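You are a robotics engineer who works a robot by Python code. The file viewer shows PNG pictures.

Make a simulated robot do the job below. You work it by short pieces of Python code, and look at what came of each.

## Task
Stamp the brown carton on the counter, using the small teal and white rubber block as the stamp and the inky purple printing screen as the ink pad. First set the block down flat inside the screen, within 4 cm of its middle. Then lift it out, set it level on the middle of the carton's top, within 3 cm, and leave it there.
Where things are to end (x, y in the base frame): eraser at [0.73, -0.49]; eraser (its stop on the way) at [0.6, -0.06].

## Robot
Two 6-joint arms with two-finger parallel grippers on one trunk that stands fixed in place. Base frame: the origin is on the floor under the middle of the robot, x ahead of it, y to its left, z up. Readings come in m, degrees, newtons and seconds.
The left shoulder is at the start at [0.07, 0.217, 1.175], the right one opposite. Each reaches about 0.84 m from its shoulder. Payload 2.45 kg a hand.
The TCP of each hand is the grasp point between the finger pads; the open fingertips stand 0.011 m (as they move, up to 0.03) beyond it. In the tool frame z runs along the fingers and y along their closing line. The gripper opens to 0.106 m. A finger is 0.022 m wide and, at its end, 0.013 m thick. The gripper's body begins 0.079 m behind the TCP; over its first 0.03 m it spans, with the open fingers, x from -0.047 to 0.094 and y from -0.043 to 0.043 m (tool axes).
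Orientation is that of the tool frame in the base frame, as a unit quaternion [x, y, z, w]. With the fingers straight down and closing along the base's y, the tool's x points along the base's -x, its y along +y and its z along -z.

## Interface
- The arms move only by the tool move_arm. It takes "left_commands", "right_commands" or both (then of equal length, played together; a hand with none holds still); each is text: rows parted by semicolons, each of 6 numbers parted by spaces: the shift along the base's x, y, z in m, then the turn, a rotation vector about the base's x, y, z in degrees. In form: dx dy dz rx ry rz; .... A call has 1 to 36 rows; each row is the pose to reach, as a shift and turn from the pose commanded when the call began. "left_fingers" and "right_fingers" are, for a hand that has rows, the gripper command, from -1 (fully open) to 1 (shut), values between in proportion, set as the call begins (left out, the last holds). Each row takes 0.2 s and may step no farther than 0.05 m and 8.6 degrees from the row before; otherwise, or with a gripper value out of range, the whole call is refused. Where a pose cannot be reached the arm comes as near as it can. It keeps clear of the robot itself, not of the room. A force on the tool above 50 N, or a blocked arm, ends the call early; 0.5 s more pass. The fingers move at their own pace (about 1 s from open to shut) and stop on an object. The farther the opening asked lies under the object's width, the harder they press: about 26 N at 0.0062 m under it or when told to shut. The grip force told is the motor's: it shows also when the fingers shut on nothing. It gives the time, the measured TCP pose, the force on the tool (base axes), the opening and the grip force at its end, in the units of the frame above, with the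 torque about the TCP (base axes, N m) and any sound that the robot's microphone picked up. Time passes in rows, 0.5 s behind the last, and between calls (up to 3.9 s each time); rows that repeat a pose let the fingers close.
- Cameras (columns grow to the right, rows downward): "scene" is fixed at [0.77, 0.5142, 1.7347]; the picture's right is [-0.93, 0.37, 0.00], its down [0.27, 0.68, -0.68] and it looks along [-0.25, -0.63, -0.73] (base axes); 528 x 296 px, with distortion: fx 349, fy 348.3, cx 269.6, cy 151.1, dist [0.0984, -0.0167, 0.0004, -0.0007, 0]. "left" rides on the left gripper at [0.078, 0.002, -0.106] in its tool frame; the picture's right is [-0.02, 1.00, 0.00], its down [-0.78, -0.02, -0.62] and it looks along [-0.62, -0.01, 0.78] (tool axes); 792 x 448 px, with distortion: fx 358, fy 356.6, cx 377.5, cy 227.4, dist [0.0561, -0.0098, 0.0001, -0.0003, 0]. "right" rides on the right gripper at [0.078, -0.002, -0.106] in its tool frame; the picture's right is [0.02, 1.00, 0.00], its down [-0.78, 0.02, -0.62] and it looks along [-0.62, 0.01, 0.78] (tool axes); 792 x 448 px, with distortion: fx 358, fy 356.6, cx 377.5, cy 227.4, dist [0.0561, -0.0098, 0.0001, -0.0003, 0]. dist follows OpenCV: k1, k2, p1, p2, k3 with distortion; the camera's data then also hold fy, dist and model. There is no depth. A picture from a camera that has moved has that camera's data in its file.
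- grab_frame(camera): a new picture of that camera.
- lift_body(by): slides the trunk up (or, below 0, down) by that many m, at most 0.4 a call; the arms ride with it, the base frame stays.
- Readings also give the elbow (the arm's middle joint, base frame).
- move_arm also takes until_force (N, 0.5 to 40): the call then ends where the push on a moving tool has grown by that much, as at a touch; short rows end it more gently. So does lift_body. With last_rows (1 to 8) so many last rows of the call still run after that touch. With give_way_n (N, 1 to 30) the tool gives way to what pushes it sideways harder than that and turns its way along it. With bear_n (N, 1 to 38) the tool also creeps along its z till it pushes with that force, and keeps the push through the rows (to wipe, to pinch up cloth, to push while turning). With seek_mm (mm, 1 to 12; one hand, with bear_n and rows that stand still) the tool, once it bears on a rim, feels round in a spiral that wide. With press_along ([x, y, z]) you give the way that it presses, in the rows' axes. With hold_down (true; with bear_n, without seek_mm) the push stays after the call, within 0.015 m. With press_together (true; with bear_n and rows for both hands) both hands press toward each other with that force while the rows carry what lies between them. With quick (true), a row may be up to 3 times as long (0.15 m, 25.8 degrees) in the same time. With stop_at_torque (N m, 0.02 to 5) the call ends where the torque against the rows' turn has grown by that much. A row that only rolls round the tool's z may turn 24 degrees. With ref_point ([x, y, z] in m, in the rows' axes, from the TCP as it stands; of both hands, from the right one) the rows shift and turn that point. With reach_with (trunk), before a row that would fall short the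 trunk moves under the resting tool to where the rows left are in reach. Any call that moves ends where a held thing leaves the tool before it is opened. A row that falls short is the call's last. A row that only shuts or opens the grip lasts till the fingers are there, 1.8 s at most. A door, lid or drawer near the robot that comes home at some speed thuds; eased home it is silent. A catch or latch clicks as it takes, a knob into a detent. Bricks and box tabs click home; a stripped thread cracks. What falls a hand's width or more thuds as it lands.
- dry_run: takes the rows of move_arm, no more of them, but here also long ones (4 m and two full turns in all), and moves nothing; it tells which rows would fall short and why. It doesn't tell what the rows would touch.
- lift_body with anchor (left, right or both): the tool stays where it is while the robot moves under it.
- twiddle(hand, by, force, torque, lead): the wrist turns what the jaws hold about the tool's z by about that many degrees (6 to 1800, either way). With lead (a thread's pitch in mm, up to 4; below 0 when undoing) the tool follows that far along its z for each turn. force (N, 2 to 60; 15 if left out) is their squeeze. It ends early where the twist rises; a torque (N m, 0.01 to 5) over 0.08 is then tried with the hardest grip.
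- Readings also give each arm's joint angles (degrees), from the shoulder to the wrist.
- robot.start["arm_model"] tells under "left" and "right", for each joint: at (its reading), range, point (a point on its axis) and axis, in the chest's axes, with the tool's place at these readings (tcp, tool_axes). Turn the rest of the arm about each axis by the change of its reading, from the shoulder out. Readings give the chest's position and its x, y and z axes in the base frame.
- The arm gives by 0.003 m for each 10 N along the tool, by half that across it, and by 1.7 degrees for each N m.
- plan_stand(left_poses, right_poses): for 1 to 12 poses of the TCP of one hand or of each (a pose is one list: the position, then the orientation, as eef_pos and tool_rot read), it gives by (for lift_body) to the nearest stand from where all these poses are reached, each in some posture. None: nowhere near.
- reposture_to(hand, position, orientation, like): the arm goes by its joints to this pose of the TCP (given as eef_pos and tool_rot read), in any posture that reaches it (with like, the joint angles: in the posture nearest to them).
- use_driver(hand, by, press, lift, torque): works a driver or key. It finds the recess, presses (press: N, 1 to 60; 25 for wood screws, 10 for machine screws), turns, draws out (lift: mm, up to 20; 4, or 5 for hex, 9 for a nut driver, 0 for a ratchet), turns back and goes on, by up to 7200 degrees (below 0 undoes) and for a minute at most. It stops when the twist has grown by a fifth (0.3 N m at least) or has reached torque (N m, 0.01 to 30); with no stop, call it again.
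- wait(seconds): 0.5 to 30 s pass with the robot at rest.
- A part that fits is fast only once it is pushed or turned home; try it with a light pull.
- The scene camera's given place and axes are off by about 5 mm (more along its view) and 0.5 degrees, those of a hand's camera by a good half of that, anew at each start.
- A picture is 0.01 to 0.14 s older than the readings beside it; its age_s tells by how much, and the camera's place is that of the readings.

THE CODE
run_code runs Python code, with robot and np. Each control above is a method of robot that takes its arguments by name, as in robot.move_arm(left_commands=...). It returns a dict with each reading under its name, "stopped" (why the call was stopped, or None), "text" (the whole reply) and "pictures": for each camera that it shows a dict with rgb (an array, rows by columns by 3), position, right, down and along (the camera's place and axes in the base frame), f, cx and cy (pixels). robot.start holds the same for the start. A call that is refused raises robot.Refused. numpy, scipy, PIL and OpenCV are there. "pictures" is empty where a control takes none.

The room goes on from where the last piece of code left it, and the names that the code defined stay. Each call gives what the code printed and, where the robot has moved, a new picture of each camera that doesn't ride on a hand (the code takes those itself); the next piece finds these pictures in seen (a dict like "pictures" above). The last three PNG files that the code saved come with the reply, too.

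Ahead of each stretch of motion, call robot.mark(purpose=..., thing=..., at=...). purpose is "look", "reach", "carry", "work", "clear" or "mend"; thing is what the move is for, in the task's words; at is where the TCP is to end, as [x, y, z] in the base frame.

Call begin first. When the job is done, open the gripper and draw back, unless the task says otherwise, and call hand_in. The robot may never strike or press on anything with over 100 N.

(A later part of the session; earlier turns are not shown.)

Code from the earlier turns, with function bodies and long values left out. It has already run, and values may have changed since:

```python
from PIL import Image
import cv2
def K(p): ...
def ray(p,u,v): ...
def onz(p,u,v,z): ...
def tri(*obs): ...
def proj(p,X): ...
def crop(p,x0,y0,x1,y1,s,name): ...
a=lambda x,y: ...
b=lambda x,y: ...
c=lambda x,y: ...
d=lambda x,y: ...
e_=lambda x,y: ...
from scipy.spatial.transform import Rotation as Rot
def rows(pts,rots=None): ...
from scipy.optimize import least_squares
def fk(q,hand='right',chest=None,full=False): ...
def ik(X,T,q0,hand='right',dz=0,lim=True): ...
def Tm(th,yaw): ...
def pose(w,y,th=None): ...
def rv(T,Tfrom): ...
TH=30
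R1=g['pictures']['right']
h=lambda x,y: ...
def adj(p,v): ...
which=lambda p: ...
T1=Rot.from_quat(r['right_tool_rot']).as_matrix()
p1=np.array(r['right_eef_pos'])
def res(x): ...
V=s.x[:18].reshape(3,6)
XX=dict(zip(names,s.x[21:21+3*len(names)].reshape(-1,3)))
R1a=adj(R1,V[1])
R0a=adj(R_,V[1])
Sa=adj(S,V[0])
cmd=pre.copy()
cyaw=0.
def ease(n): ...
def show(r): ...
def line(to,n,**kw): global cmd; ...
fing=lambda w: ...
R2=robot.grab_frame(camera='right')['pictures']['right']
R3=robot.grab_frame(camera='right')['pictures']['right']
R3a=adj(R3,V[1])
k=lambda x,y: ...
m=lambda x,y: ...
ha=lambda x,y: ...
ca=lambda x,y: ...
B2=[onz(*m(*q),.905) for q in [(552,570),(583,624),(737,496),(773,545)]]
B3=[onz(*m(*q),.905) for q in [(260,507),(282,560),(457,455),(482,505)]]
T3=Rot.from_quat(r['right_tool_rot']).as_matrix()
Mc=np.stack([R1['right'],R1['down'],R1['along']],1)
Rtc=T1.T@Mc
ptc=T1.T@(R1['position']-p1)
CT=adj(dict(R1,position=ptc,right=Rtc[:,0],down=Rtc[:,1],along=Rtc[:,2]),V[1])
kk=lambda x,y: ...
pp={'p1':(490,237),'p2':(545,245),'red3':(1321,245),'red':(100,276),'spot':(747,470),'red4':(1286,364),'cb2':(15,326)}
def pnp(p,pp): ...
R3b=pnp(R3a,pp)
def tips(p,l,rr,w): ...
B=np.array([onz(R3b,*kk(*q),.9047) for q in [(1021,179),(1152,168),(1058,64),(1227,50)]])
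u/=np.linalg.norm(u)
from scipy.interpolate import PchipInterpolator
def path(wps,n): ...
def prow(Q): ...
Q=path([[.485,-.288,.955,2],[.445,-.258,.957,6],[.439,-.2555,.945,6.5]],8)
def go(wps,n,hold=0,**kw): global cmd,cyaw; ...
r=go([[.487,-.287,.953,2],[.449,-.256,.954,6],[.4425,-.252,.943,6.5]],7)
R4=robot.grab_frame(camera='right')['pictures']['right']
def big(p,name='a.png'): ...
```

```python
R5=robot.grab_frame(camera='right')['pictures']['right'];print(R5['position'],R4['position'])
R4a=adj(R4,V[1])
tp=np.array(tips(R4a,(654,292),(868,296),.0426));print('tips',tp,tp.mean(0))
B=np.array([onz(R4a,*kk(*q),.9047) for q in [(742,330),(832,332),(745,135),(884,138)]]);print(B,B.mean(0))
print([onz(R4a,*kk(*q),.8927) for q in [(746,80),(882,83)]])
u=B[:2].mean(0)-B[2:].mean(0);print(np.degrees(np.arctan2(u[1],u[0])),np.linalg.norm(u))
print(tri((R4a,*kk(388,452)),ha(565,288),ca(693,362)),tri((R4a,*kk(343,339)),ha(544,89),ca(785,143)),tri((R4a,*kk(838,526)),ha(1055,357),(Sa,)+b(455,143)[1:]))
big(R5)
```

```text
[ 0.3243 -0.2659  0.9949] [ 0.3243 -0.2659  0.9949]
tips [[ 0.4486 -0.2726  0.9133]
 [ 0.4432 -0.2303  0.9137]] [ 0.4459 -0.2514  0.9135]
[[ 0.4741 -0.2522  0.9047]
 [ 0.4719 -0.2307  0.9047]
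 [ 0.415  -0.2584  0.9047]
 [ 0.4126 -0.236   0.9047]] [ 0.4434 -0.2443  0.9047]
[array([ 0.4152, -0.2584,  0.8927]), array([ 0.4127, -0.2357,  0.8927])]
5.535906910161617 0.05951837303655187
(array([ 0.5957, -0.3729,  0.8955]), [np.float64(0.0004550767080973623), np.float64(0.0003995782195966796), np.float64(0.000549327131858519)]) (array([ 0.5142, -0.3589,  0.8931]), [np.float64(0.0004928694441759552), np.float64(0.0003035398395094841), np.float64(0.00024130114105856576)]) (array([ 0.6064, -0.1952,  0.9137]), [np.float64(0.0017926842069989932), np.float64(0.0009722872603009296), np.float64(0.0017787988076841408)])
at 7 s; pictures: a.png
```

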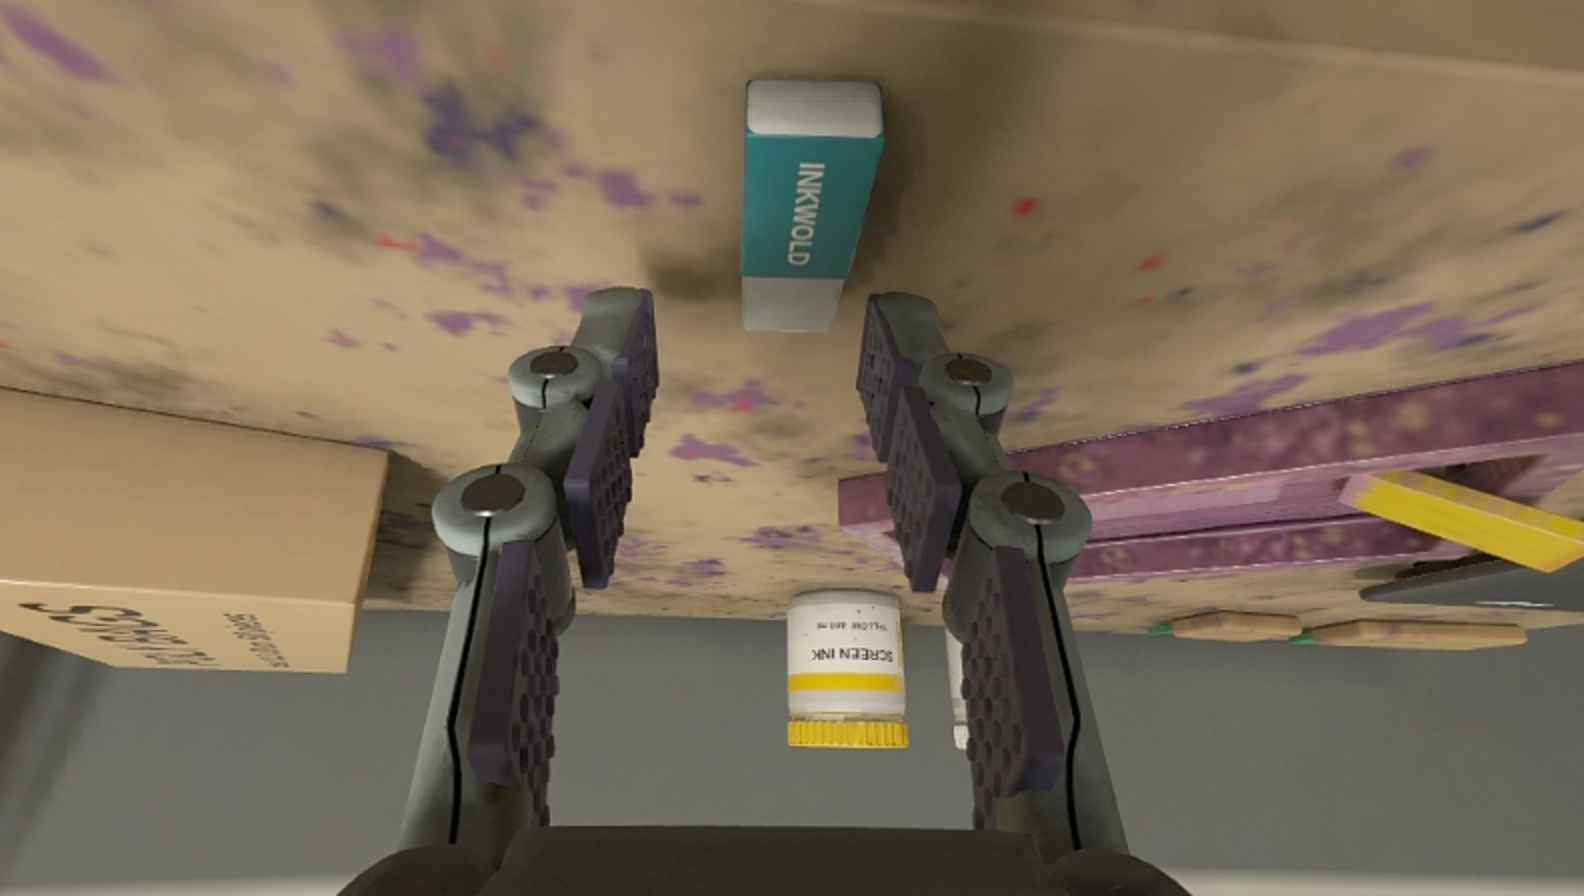

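```python
robot.mark(purpose='reach',thing='teal and white rubber block',at=[.4365,-.2458,.9268])
Q=path([[.438,-.2468,.937,6],[.4365,-.2458,.9268,5.8]],4)
print(robot.dry_run(right_commands=prow(Q))['text'])
r=go([[.438,-.2468,.937,6],[.4365,-.2458,.9268,5.8]],4,until_force=4)
R6=robot.grab_frame(camera='right')['pictures']['right'];big(R6,'a.png')
def teal(p):
    hsv=cv2.cvtColor(p['rgb'],cv2.COLOR_RGB2HSV);mk=(hsv[...,0]>80)&(hsv[...,0]<98)&(hsv[...,1]>130)&(hsv[...,2]>30)
    ys,xs=np.nonzero(mk);return len(xs),np.median(xs),np.median(ys)
tl=teal(R6);print(tl)
if r['stopped'] is None and abs(tl[1]-381)<12 and 110<tl[2]<190:
    r=robot.move_arm(right_commands='0 0 0 0 0 0',right_fingers=1);show(r)
    R7=robot.grab_frame(camera='right')['pictures']['right'];big(R7,'b.png')
```

```text
every row is in reach
{'stopped': None, 't': 7.9, 'right_eef_pos': [0.4368, -0.2464, 0.9271], 'right_tool_rot': [-0.05, 0.965, 0.012, 0.258], 'right_ft_force': [0.1, 0.2, 0.1], 'right_wrist_torque': [0.01, 0.01, -0.01], 'right_grip_width': 0.0426, 'right_grasp_force': 0.0, 'right_joint angles': [-0.9, 36.6, 0.0, 140.5, 34.0, -100.4, 23.4], 'right_elbow': [0.0963, -0.3943, 0.9364]}
['t: 7.9', "right joints allow a turn about the tool's z of: [150.0, -190.0]", 'trunk travel left (down, up): [-0.647, 0.293]', 'chest position: [0.0023, 0.001, 1.1748]']
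(1393, np.float64(372.0), np.float64(132.0))
{'stopped': None, 't': 8.8, 'right_eef_pos': [0.4364, -0.2466, 0.9271], 'right_tool_rot': [-0.049, 0.965, 0.012, 0.258], 'right_ft_force': [-0.6, 0.3, 0.6], 'right_mean force': [0.27, 0.08, 0.07], 'right_wrist_torque': [0.01, -0.02, -0.01], 'right_grip_width': 0.0224, 'right_grasp_force': 25.4, 'right_joint angles': [-0.9, 36.6, 0.0, 140.5, 34.1, -100.6, 23.4], 'right_elbow': [0.0963, -0.3943, 0.9364]}
['t: 8.8', "right joints allow a turn about the tool's z of: [150.0, -190.0]", 'trunk travel left (down, up): [-0.647, 0.293]', 'chest position: [0.0024, 0.001, 1.1747]']
at 9 s; pictures: scene, a.png, b.png
```

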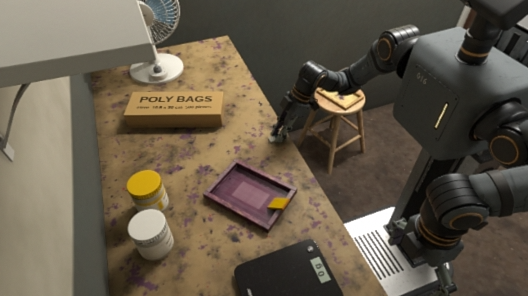

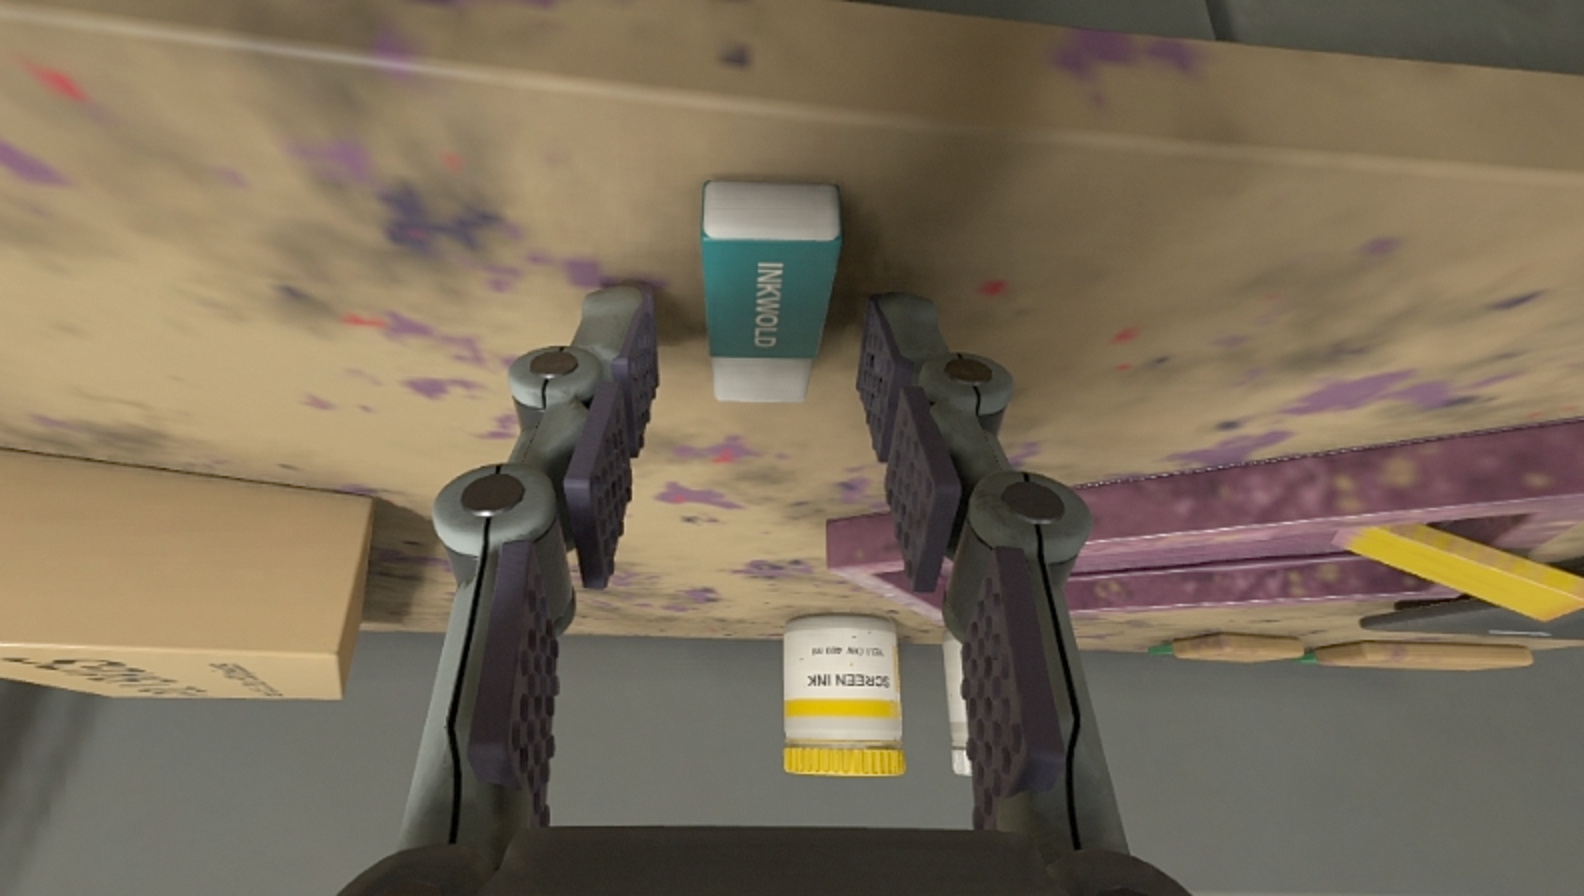

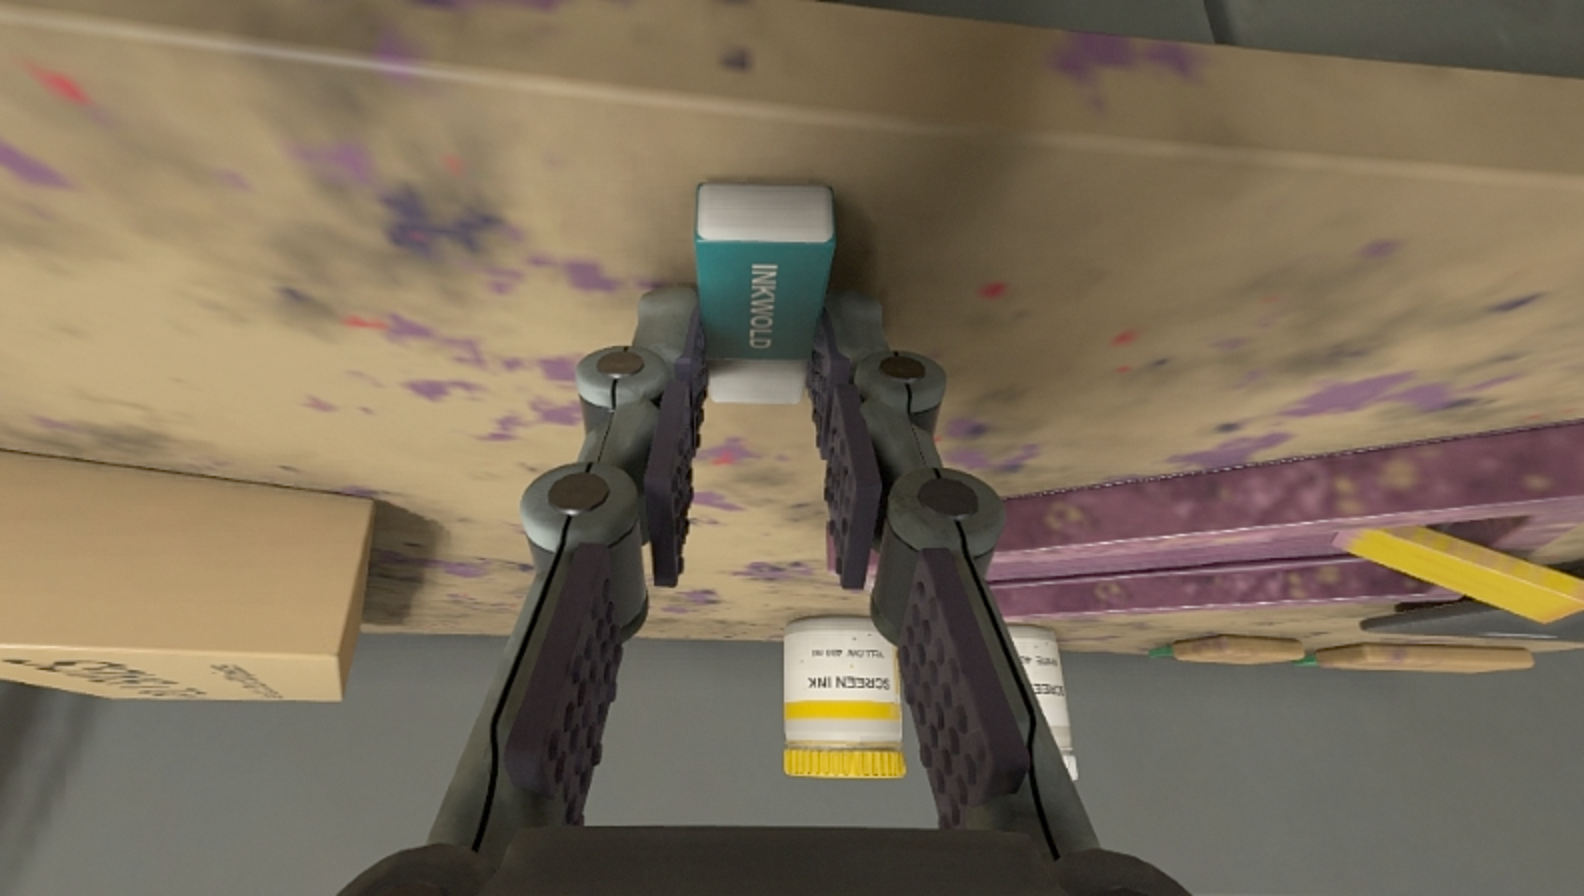

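```python
wps=[[.447,-.242,.958,8],[.52,-.178,.972,26],[.59,-.076,.968,49],[.597,-.066,.938,50]]
Q=path(wps,14)
q=r['right_joint angles']
for w in Q:
    q,e=ik(w[:3],Tm(TH,w[3]),q);print(w,q.round(0),round(e,4))
print(robot.dry_run(right_commands=prow(np.vstack([Q,[.597,-.066,.925,50]])))['text'])
```

```text
[ 0.4375 -0.2457  0.9319  5.993 ] [  -0.   36.    0.  140.   34. -101.   23.] 0.0
[ 0.441  -0.2446  0.946   6.7001] [   3.   36.    0.  140.   36. -104.   23.] 0.0
[ 0.448  -0.2416  0.9586  8.2097] [   7.   33.    0.  139.   36. -107.   20.] 0.0
[ 0.4617 -0.2326  0.9642 11.327 ] [  11.   26.    0.  136.   32. -111.   12.] 0.0
[ 0.4829 -0.2149  0.9688 16.3772] [  16.   16.    0.  131.   26. -115.    1.] 0.0
[ 0.5072 -0.1917  0.9715 22.4998] [  20.    8.    0.  126.   22. -115.   -9.] 0.0029
[ 0.5282 -0.1683  0.972  28.4587] [  24.    2.    0.  120.   18. -115.  -17.] 0.003
[ 0.5481 -0.1409  0.9716 35.218 ] [  28.   -4.    0.  114.   15. -115.  -25.] 0.0009
[ 0.5661 -0.1135  0.9709 41.6702] [  31.   -8.    0.  107.   13. -114.  -31.] 0.0
[ 0.58   -0.0913  0.9697 46.4166] [  34.  -10.    0.  102.   12. -113.  -35.] 0.0
[ 0.589  -0.0774  0.9682 48.8301] [  35.  -12.    0.   98.   12. -112.  -37.] 0.0
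[ 0.5939 -0.0704  0.9577 49.6577] [  35.  -12.    0.   96.   11. -110.  -39.] 0.0
[ 0.5963 -0.067   0.9431 49.9651] [  34.  -13.    0.   95.   11. -107.  -40.] 0.0
[ 0.597 -0.066  0.938 50.   ] [  33.  -13.    0.   95.   10. -107.  -40.] 0.0
right hand would fall short: row 6, 7 (row 6: joint 5 at its end (1 is at the shoulder); short by 0.012 m and 2.0 degrees; another posture of the arm reaches the last pose; with reach_with the robot looks for a place from which the rows are in reach)
at 9 s; pictures: scene
```

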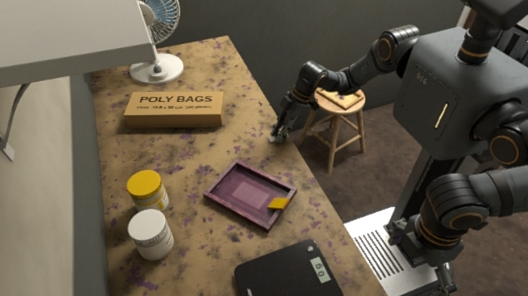

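```python
for wps in ([[.449,-.243,.957,7],[.545,-.185,.969,24],[.592,-.077,.966,48.5],[.597,-.066,.938,50]],):
    Q=path(wps,14)
    q=r['right_joint angles']
    for w in Q:
        q,e=ik(w[:3],Tm(TH,w[3]),q);print(w,q.round(1),round(e,4))
    print(robot.dry_run(right_commands=prow(np.vstack([Q,[.597,-.066,.925,50]])))['text'])
```

```text
[ 0.4378 -0.2457  0.9319  5.8769] [   0.1   35.7    0.   140.    34.  -101.5   22.8] 0.0
[ 0.4422 -0.2449  0.9462  6.2638] [   3.6   34.8    0.   139.7   35.1 -104.6   22.2] 0.0
[ 0.4508 -0.2425  0.9578  7.2056] [   7.5   31.2    0.   138.2   34.1 -108.3   19.1] 0.0
[ 0.4683 -0.2357  0.9623  9.4846] [  11.7   23.9    0.   134.7   29.7 -111.6   11.7] 0.0
[ 0.495  -0.2222  0.966  13.571 ] [  16.9   15.4    0.   128.9   24.  -113.8    1.9] 0.0
[ 0.5245 -0.2034  0.9683 18.9699] [  22.     8.5    0.   122.    19.6 -113.9   -7.3] 0.0
[ 0.5469 -0.1826  0.969  24.6395] [  25.8    3.7    0.   116.1   17.2 -113.3  -14.6] 0.0
[ 0.5623 -0.1553  0.9688 31.442 ] [  28.7   -1.2    0.   111.1   15.2 -113.   -21.8] 0.0
[ 0.5749 -0.1242  0.9683 38.7587] [  31.5   -5.8    0.   105.9   13.5 -112.5  -28.8] 0.0
[ 0.5843 -0.0974  0.9674 44.6348] [  33.8   -9.3    0.   101.3   12.4 -111.8  -34. ] 0.0
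[ 0.5907 -0.08    0.9663 48.023 ] [  35.3  -11.4    0.    98.    11.6 -111.   -36.9] 0.0
[ 0.5945 -0.0714  0.9578 49.3417] [  35.1  -12.3    0.    96.1   11.  -109.5  -38.4] 0.0
[ 0.5964 -0.0672  0.9432 49.882 ] [  33.9  -12.7    0.    94.9   10.6 -107.4  -39.6] 0.0
[ 0.597 -0.066  0.938 50.   ] [  33.5  -12.9    0.    94.5   10.5 -106.6  -39.9] 0.0
every row is in reach
at 9 s; pictures: scene
```

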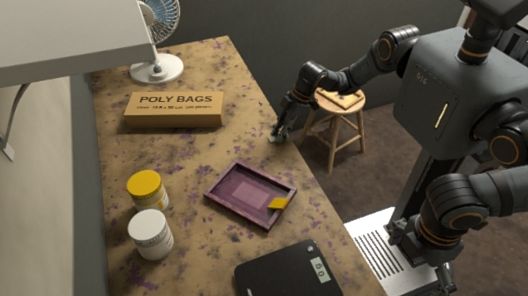

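```python
robot.mark(purpose='carry',thing='teal and white rubber block, into the purple printing screen',at=[.597,-.066,.928])
r=go(wps,14)
R8=robot.grab_frame(camera='right')['pictures']['right'];big(R8,'a.png')
S8=robot.grab_frame(camera='scene')['pictures']['scene'];crop(S8,190,135,310,240,10,'b.png')
```

```text
{'stopped': None, 't': 12.1, 'right_eef_pos': [0.5962, -0.0665, 0.9385], 'right_tool_rot': [-0.408, 0.876, 0.109, 0.232], 'right_ft_force': [-0.1, 0.1, 0.1], 'right_wrist_torque': [-0.03, 0.01, 0.0], 'right_grip_width': 0.0224, 'right_grasp_force': 26.0, 'right_joint angles': [33.4, -13.1, 0.0, 95.4, 10.1, -107.5, -39.8], 'right_elbow': [0.2549, -0.1489, 0.9494]}
['t: 12.1', "right joints allow a turn about the tool's z of: [210.0, -130.0]", 'trunk travel left (down, up): [-0.647, 0.293]', 'chest position: [0.0029, 0.0005, 1.1749]']
at 12 s; pictures: scene, a.png, b.png
```

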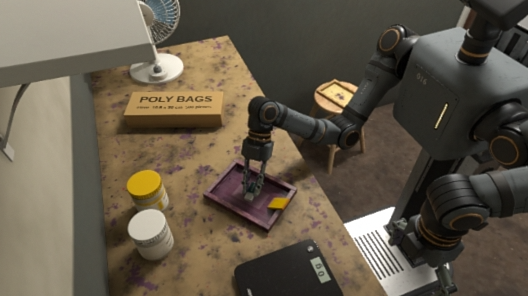

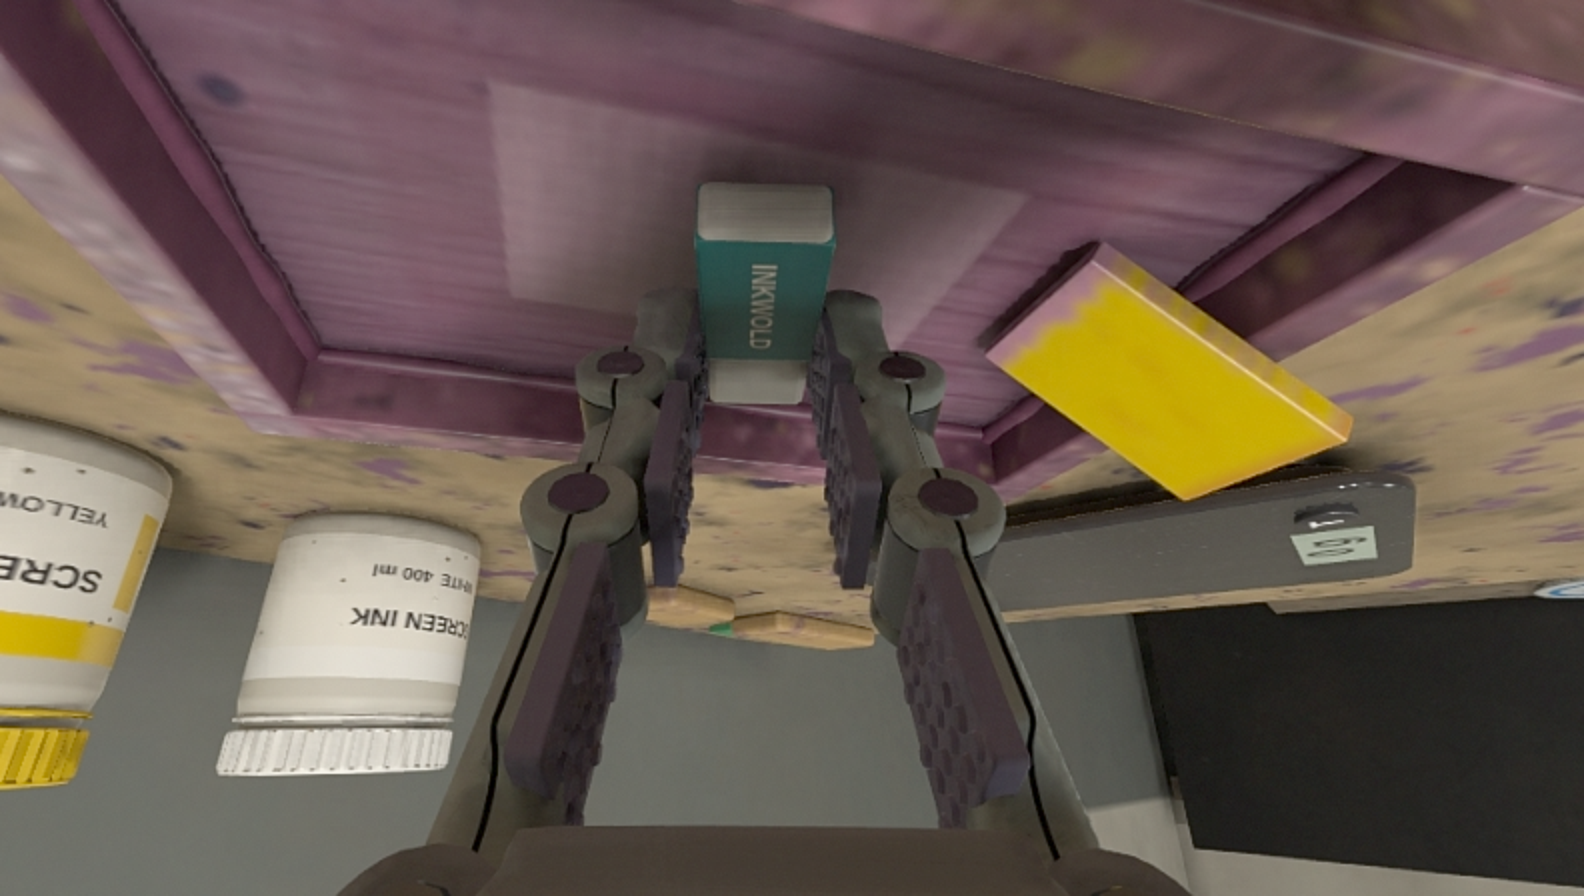

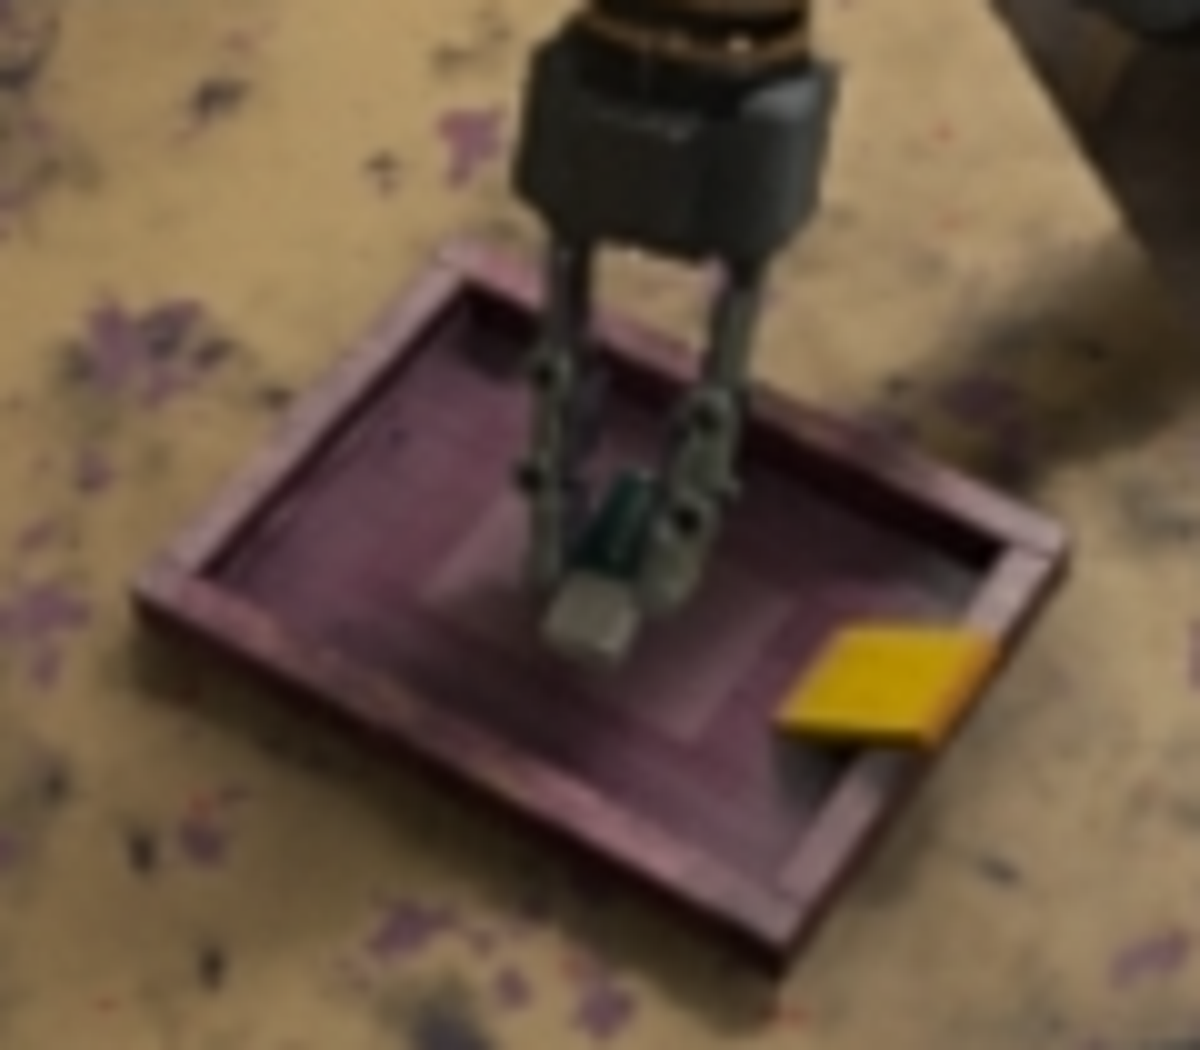

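```python
r=robot.move_arm(right_commands=rows([[0,0,-z] for z in [.004,.007,.009,.0105,.012,.013]]),until_force=2.5);show(r)
R9=robot.grab_frame(camera='right')['pictures']['right'];big(R9,'a.png')
```

```text
{'stopped': "stopped in row 5 (right hand): the force on the tool changed by as much as was asked; the commanded pose now lies on the row's line, as far along as the tool got", 't': 13.6, 'right_eef_pos': [0.5969, -0.0659, 0.9289], 'right_tool_rot': [-0.409, 0.876, 0.11, 0.233], 'right_ft_force': [-0.9, -0.3, 0.4], 'right_wrist_torque': [0.01, -0.04, 0.03], 'right_grip_width': 0.0224, 'right_grasp_force': 25.8, 'right_joint angles': [32.5, -12.9, 0.0, 95.1, 10.3, -106.1, -40.3], 'right_elbow': [0.2479, -0.1508, 0.9476]}
['t: 13.6', "right joints allow a turn about the tool's z of: [210.0, -130.0]", 'trunk travel left (down, up): [-0.648, 0.292]', 'chest position: [0.0028, 0.0005, 1.1748]', "stopped in row 5 (right hand): the force on the tool changed by as much as was asked; the commanded pose now lies on the row's line, as far along as the tool got"]
at 14 s; pictures: scene, a.png
```

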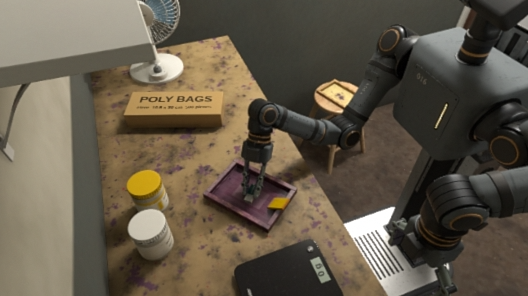

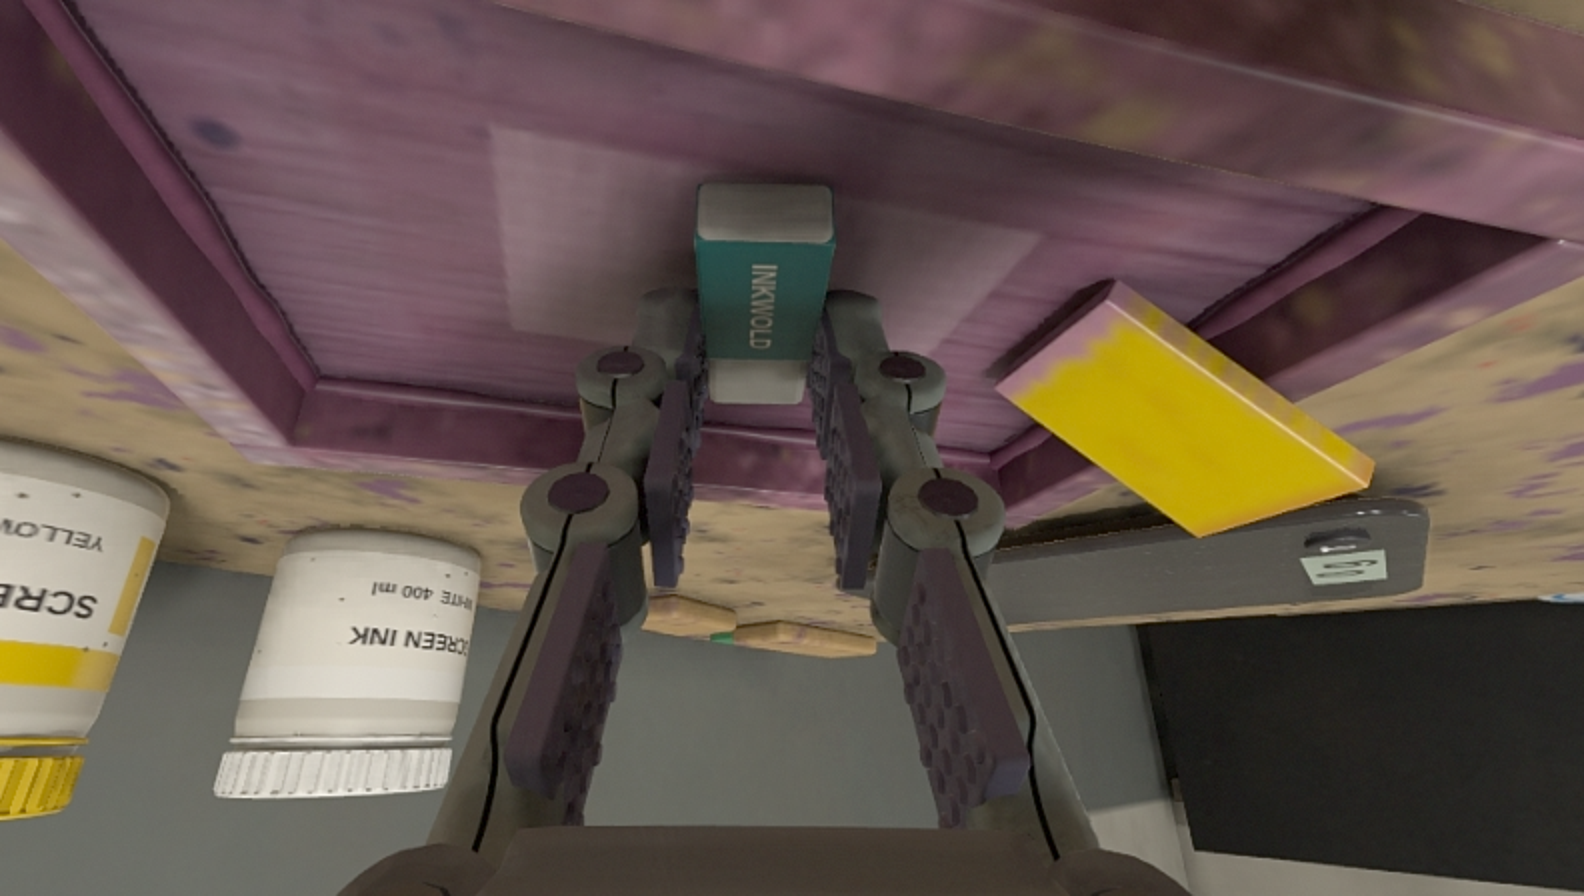

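```python
cmd=np.array([.597,-.066,.9286])
robot.mark(purpose='clear',thing='teal and white rubber block, set down in the screen',at=[float(v) for v in cmd])
r=robot.move_arm(right_commands=rows([[0,0,0]]*5),right_fingers=fing(.038));show(r)
R10=robot.grab_frame(camera='right')['pictures']['right'];big(R10,'a.png')
S8=robot.grab_frame(camera='scene')['pictures']['scene'];crop(S8,190,135,310,240,10,'b.png')
```

```text
{'stopped': None, 't': 15.2, 'right_eef_pos': [0.5966, -0.0655, 0.929], 'right_tool_rot': [-0.409, 0.876, 0.109, 0.232], 'right_ft_force': [0.5, 0.3, -0.2], 'right_mean force': [0.12, 0.07, 0.01], 'right_wrist_torque': [-0.02, -0.01, -0.05], 'right_grip_width': 0.0379, 'right_grasp_force': 0.0, 'right_joint angles': [32.5, -13.0, 0.0, 95.1, 10.1, -106.2, -40.3], 'right_elbow': [0.2479, -0.1508, 0.9476]}
['t: 15.2', "right joints allow a turn about the tool's z of: [210.0, -130.0]", 'trunk travel left (down, up): [-0.648, 0.292]', 'chest position: [0.0028, 0.0005, 1.1748]']
at 15 s; pictures: scene, a.png, b.png
```

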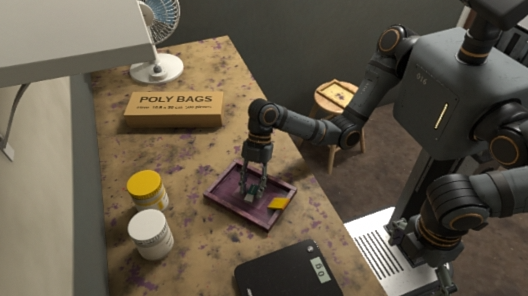

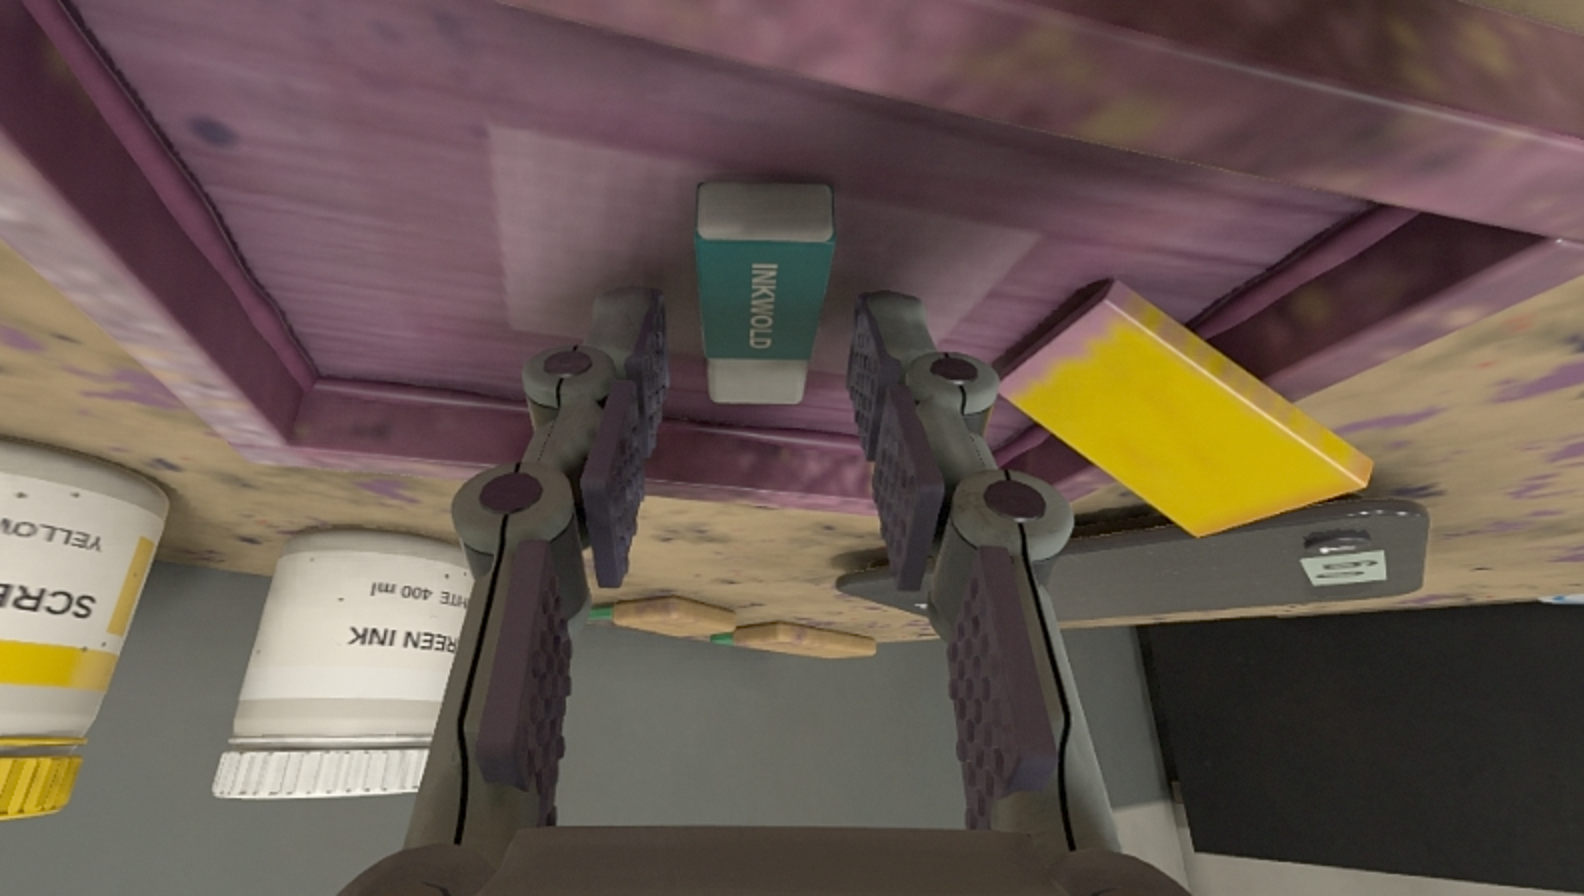

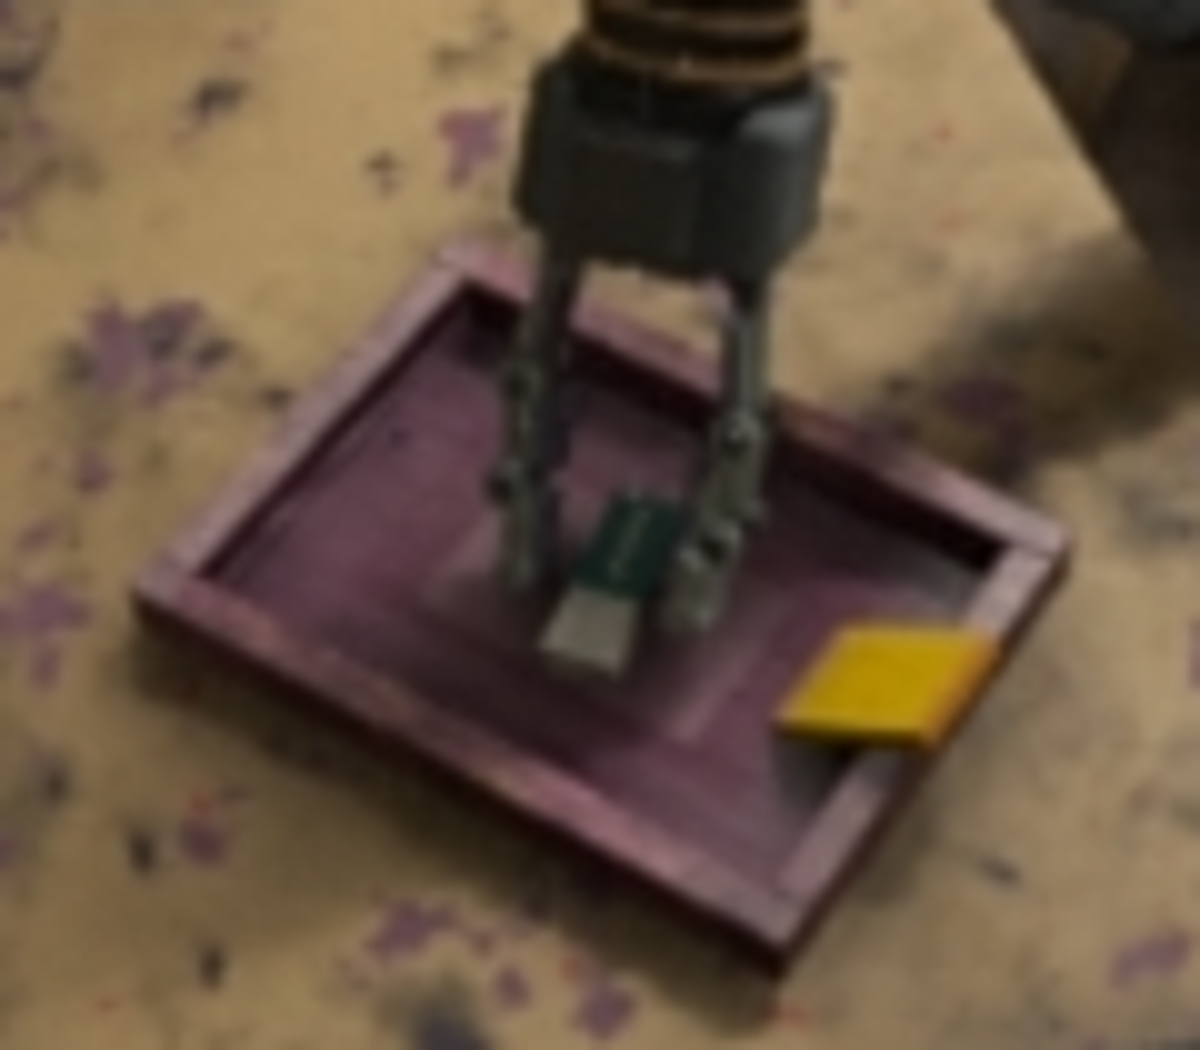

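```python
Ra=adj(R10,V[1])
B=np.array([onz(Ra,*kk(*q),.9062) for q in [(709,403),(803,404),(696,239),(835,242)]]);print('block',B.mean(0))
im=np.array(Image.fromarray(S8['rgb'][80:150,110:280]).resize((1360,560),Image.BICUBIC))
for n in ['ct','ct2','ct3','ct4']:
    u,v=proj(Sa,XX[n])[0];cv2.circle(im,(int((u-110+.5)*8),int((v-80+.5)*8)),5,(255,0,0),-1)
Image.fromarray(im).save('a.png')
wps=[[.601,-.073,.964,49],[.635,-.19,1.005,29],[.685,-.37,1.024,-2],[.716,-.474,1.02,-18.5],[.720,-.4855,.995,-20]]
Q=path(wps,18);print(np.linalg.norm(np.diff(Q[:,:3],axis=0),axis=1).max(),np.abs(np.diff(Q[:,3])).max())
q=r['right_joint angles']
for w in Q:
    q,e=ik(w[:3],Tm(TH,w[3]),q);print(w,q.round(1),round(e,4))
print(robot.dry_run(right_commands=prow(np.vstack([Q,[.72,-.4855,.983,-20]])))['text'])
```

```text
block [ 0.6019 -0.0592  0.9062]
0.041190294426150624 6.750506694525754
[ 0.5974 -0.0663  0.9338 49.9712] [  33.1  -12.7    0.    94.3   10.5 -106.1  -40.1] 0.0
[ 0.5986 -0.0683  0.9483 49.699 ] [  34.8  -12.5    0.    94.5   10.9 -107.8  -39.1] 0.0
[ 0.6012 -0.0734  0.9647 48.9381] [  36.9  -11.7    0.    94.6   11.6 -109.5  -37.6] 0.0
[ 0.6061 -0.0869  0.977  46.7436] [  38.6   -9.6    0.    94.6   13.  -110.4  -35.1] 0.0
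[ 0.6141 -0.1139  0.9884 42.1466] [  40.3   -5.6    0.    94.6   15.3 -110.6  -30.9] 0.0
[ 0.6243 -0.1513  0.9979 35.678 ] [  41.9   -0.3    0.    94.1   17.8 -110.   -25.5] 0.0
[ 0.6351 -0.1904  1.0051 28.9275] [  43.4    4.9    0.    92.7   19.8 -108.7  -20.5] 0.0
[ 0.6455 -0.2274  1.0111 22.5238] [  44.9    9.4    0.    90.6   21.  -107.2  -16.2] 0.0
[ 0.656  -0.2659  1.0166 15.8067] [  46.7   13.5    0.    87.6   21.4 -105.4  -12.2] 0.0
[ 0.6667 -0.3046  1.0209  9.063 ] [  48.8   16.9    0.    83.7   21.1 -103.3   -8.7] 0.0
[ 0.6772 -0.3425  1.0234  2.582 ] [  51.1   19.7    0.    78.8   20.  -100.8   -5.8] 0.0
[ 0.6875 -0.3787  1.024  -3.425 ] [ 53.8  21.8   0.   73.1  18.4 -97.9  -3.5] 0.0
[ 0.6982 -0.4156  1.0235 -9.4562] [ 57.2  23.4   0.   65.8  16.1 -94.4  -1.6] 0.0
[  0.7076  -0.4471   1.0224 -14.4824] [ 61.   24.4   0.   58.   13.6 -90.7  -0.2] 0.0
[  0.7141  -0.4682   1.0208 -17.6796] [ 64.2  24.9   0.   51.6  11.6 -87.5   0.5] 0.0
[  0.7177  -0.479    1.0144 -19.1801] [ 65.6  25.1   0.   47.7  10.7 -85.1   0.8] 0.0
[  0.7195  -0.484    1.0001 -19.8251] [ 65.1  25.2   0.   45.9  10.6 -82.9   1. ] 0.0
[  0.72    -0.4855   0.995  -20.    ] [ 64.9  25.2   0.   45.3  10.6 -82.1   1.1] 0.0
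every row is in reach
at 15 s; pictures: scene, a.png
```

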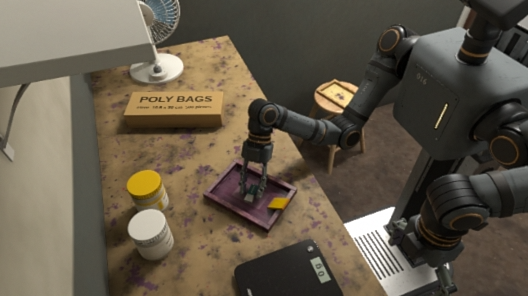

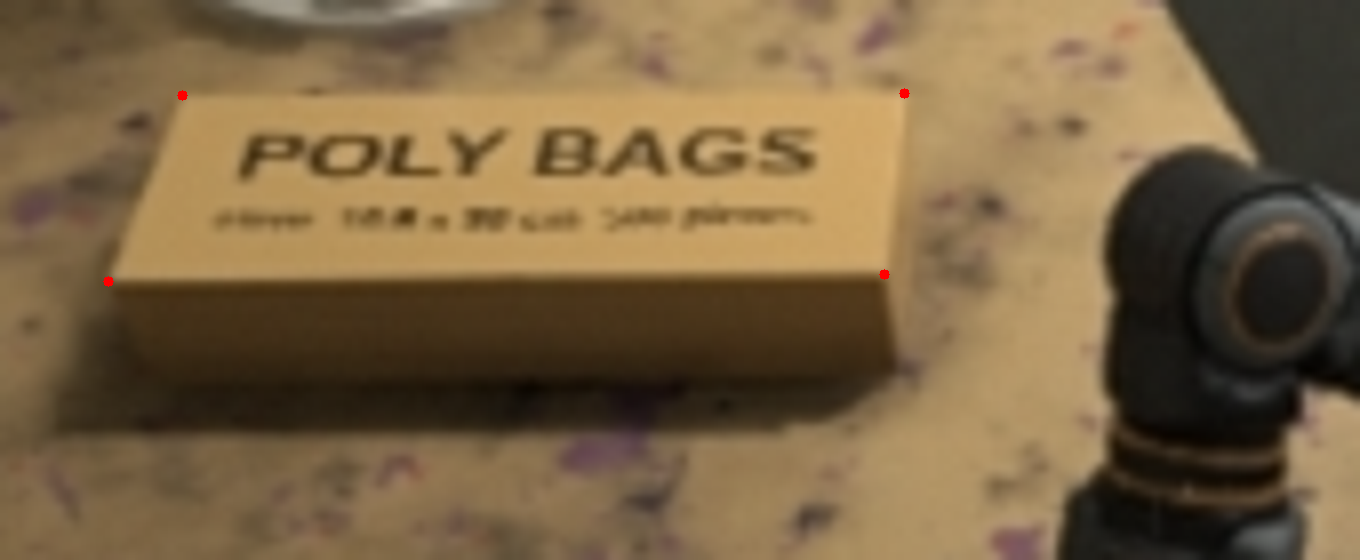

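```python
robot.mark(purpose='reach',thing='teal and white rubber block',at=[float(v) for v in cmd])
r=robot.move_arm(right_commands='0 0 0 0 0 0',right_fingers=1);show(r)
R11=robot.grab_frame(camera='right')['pictures']['right'];big(R11,'c.png')
if r['stopped'] is None and .019<r['right_grip_width']<.025 and r['right_grasp_force']>15:
    robot.mark(purpose='carry',thing='teal and white rubber block, onto the brown carton',at=[.720,-.4855,.986])
    r=go(wps,18)
    R12=robot.grab_frame(camera='right')['pictures']['right'];big(R12,'a.png')
    S12=robot.grab_frame(camera='scene')['pictures']['scene'];crop(S12,110,30,280,150,8,'b.png')
```

```text
{'stopped': None, 't': 16.0, 'right_eef_pos': [0.5969, -0.0648, 0.9294], 'right_tool_rot': [-0.409, 0.876, 0.108, 0.231], 'right_ft_force': [0.0, -0.8, 0.5], 'right_mean force': [-0.32, -0.1, -0.05], 'right_wrist_torque': [0.02, 0.02, 0.02], 'right_grip_width': 0.0219, 'right_grasp_force': 26.1, 'right_joint angles': [32.5, -13.1, 0.0, 95.1, 10.0, -106.3, -40.4], 'right_elbow': [0.2527, -0.1484, 0.9459]}
['t: 16.0', "right joints allow a turn about the tool's z of: [210.0, -130.0]", 'trunk travel left (down, up): [-0.648, 0.292]', 'chest position: [0.0029, 0.0005, 1.1748]']
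{'stopped': None, 't': 20.7, 'right_eef_pos': [0.719, -0.4844, 0.9983], 'right_tool_rot': [0.167, 0.951, -0.045, 0.254], 'right_ft_force': [0.8, 0.5, -0.1], 'right_wrist_torque': [-0.04, 0.03, 0.01], 'right_grip_width': 0.0219, 'right_grasp_force': 25.8, 'right_joint angles': [63.9, 25.7, 0.0, 48.3, 11.3, -83.8, 1.5], 'right_elbow': [0.3237, -0.3438, 1.0841]}
['t: 20.7', "right joints allow a turn about the tool's z of: [170.0, -170.0]", 'trunk travel left (down, up): [-0.648, 0.292]', 'chest position: [0.0038, 0.0007, 1.175]']
at 21 s; pictures: scene, c.png, a.png, b.png
```

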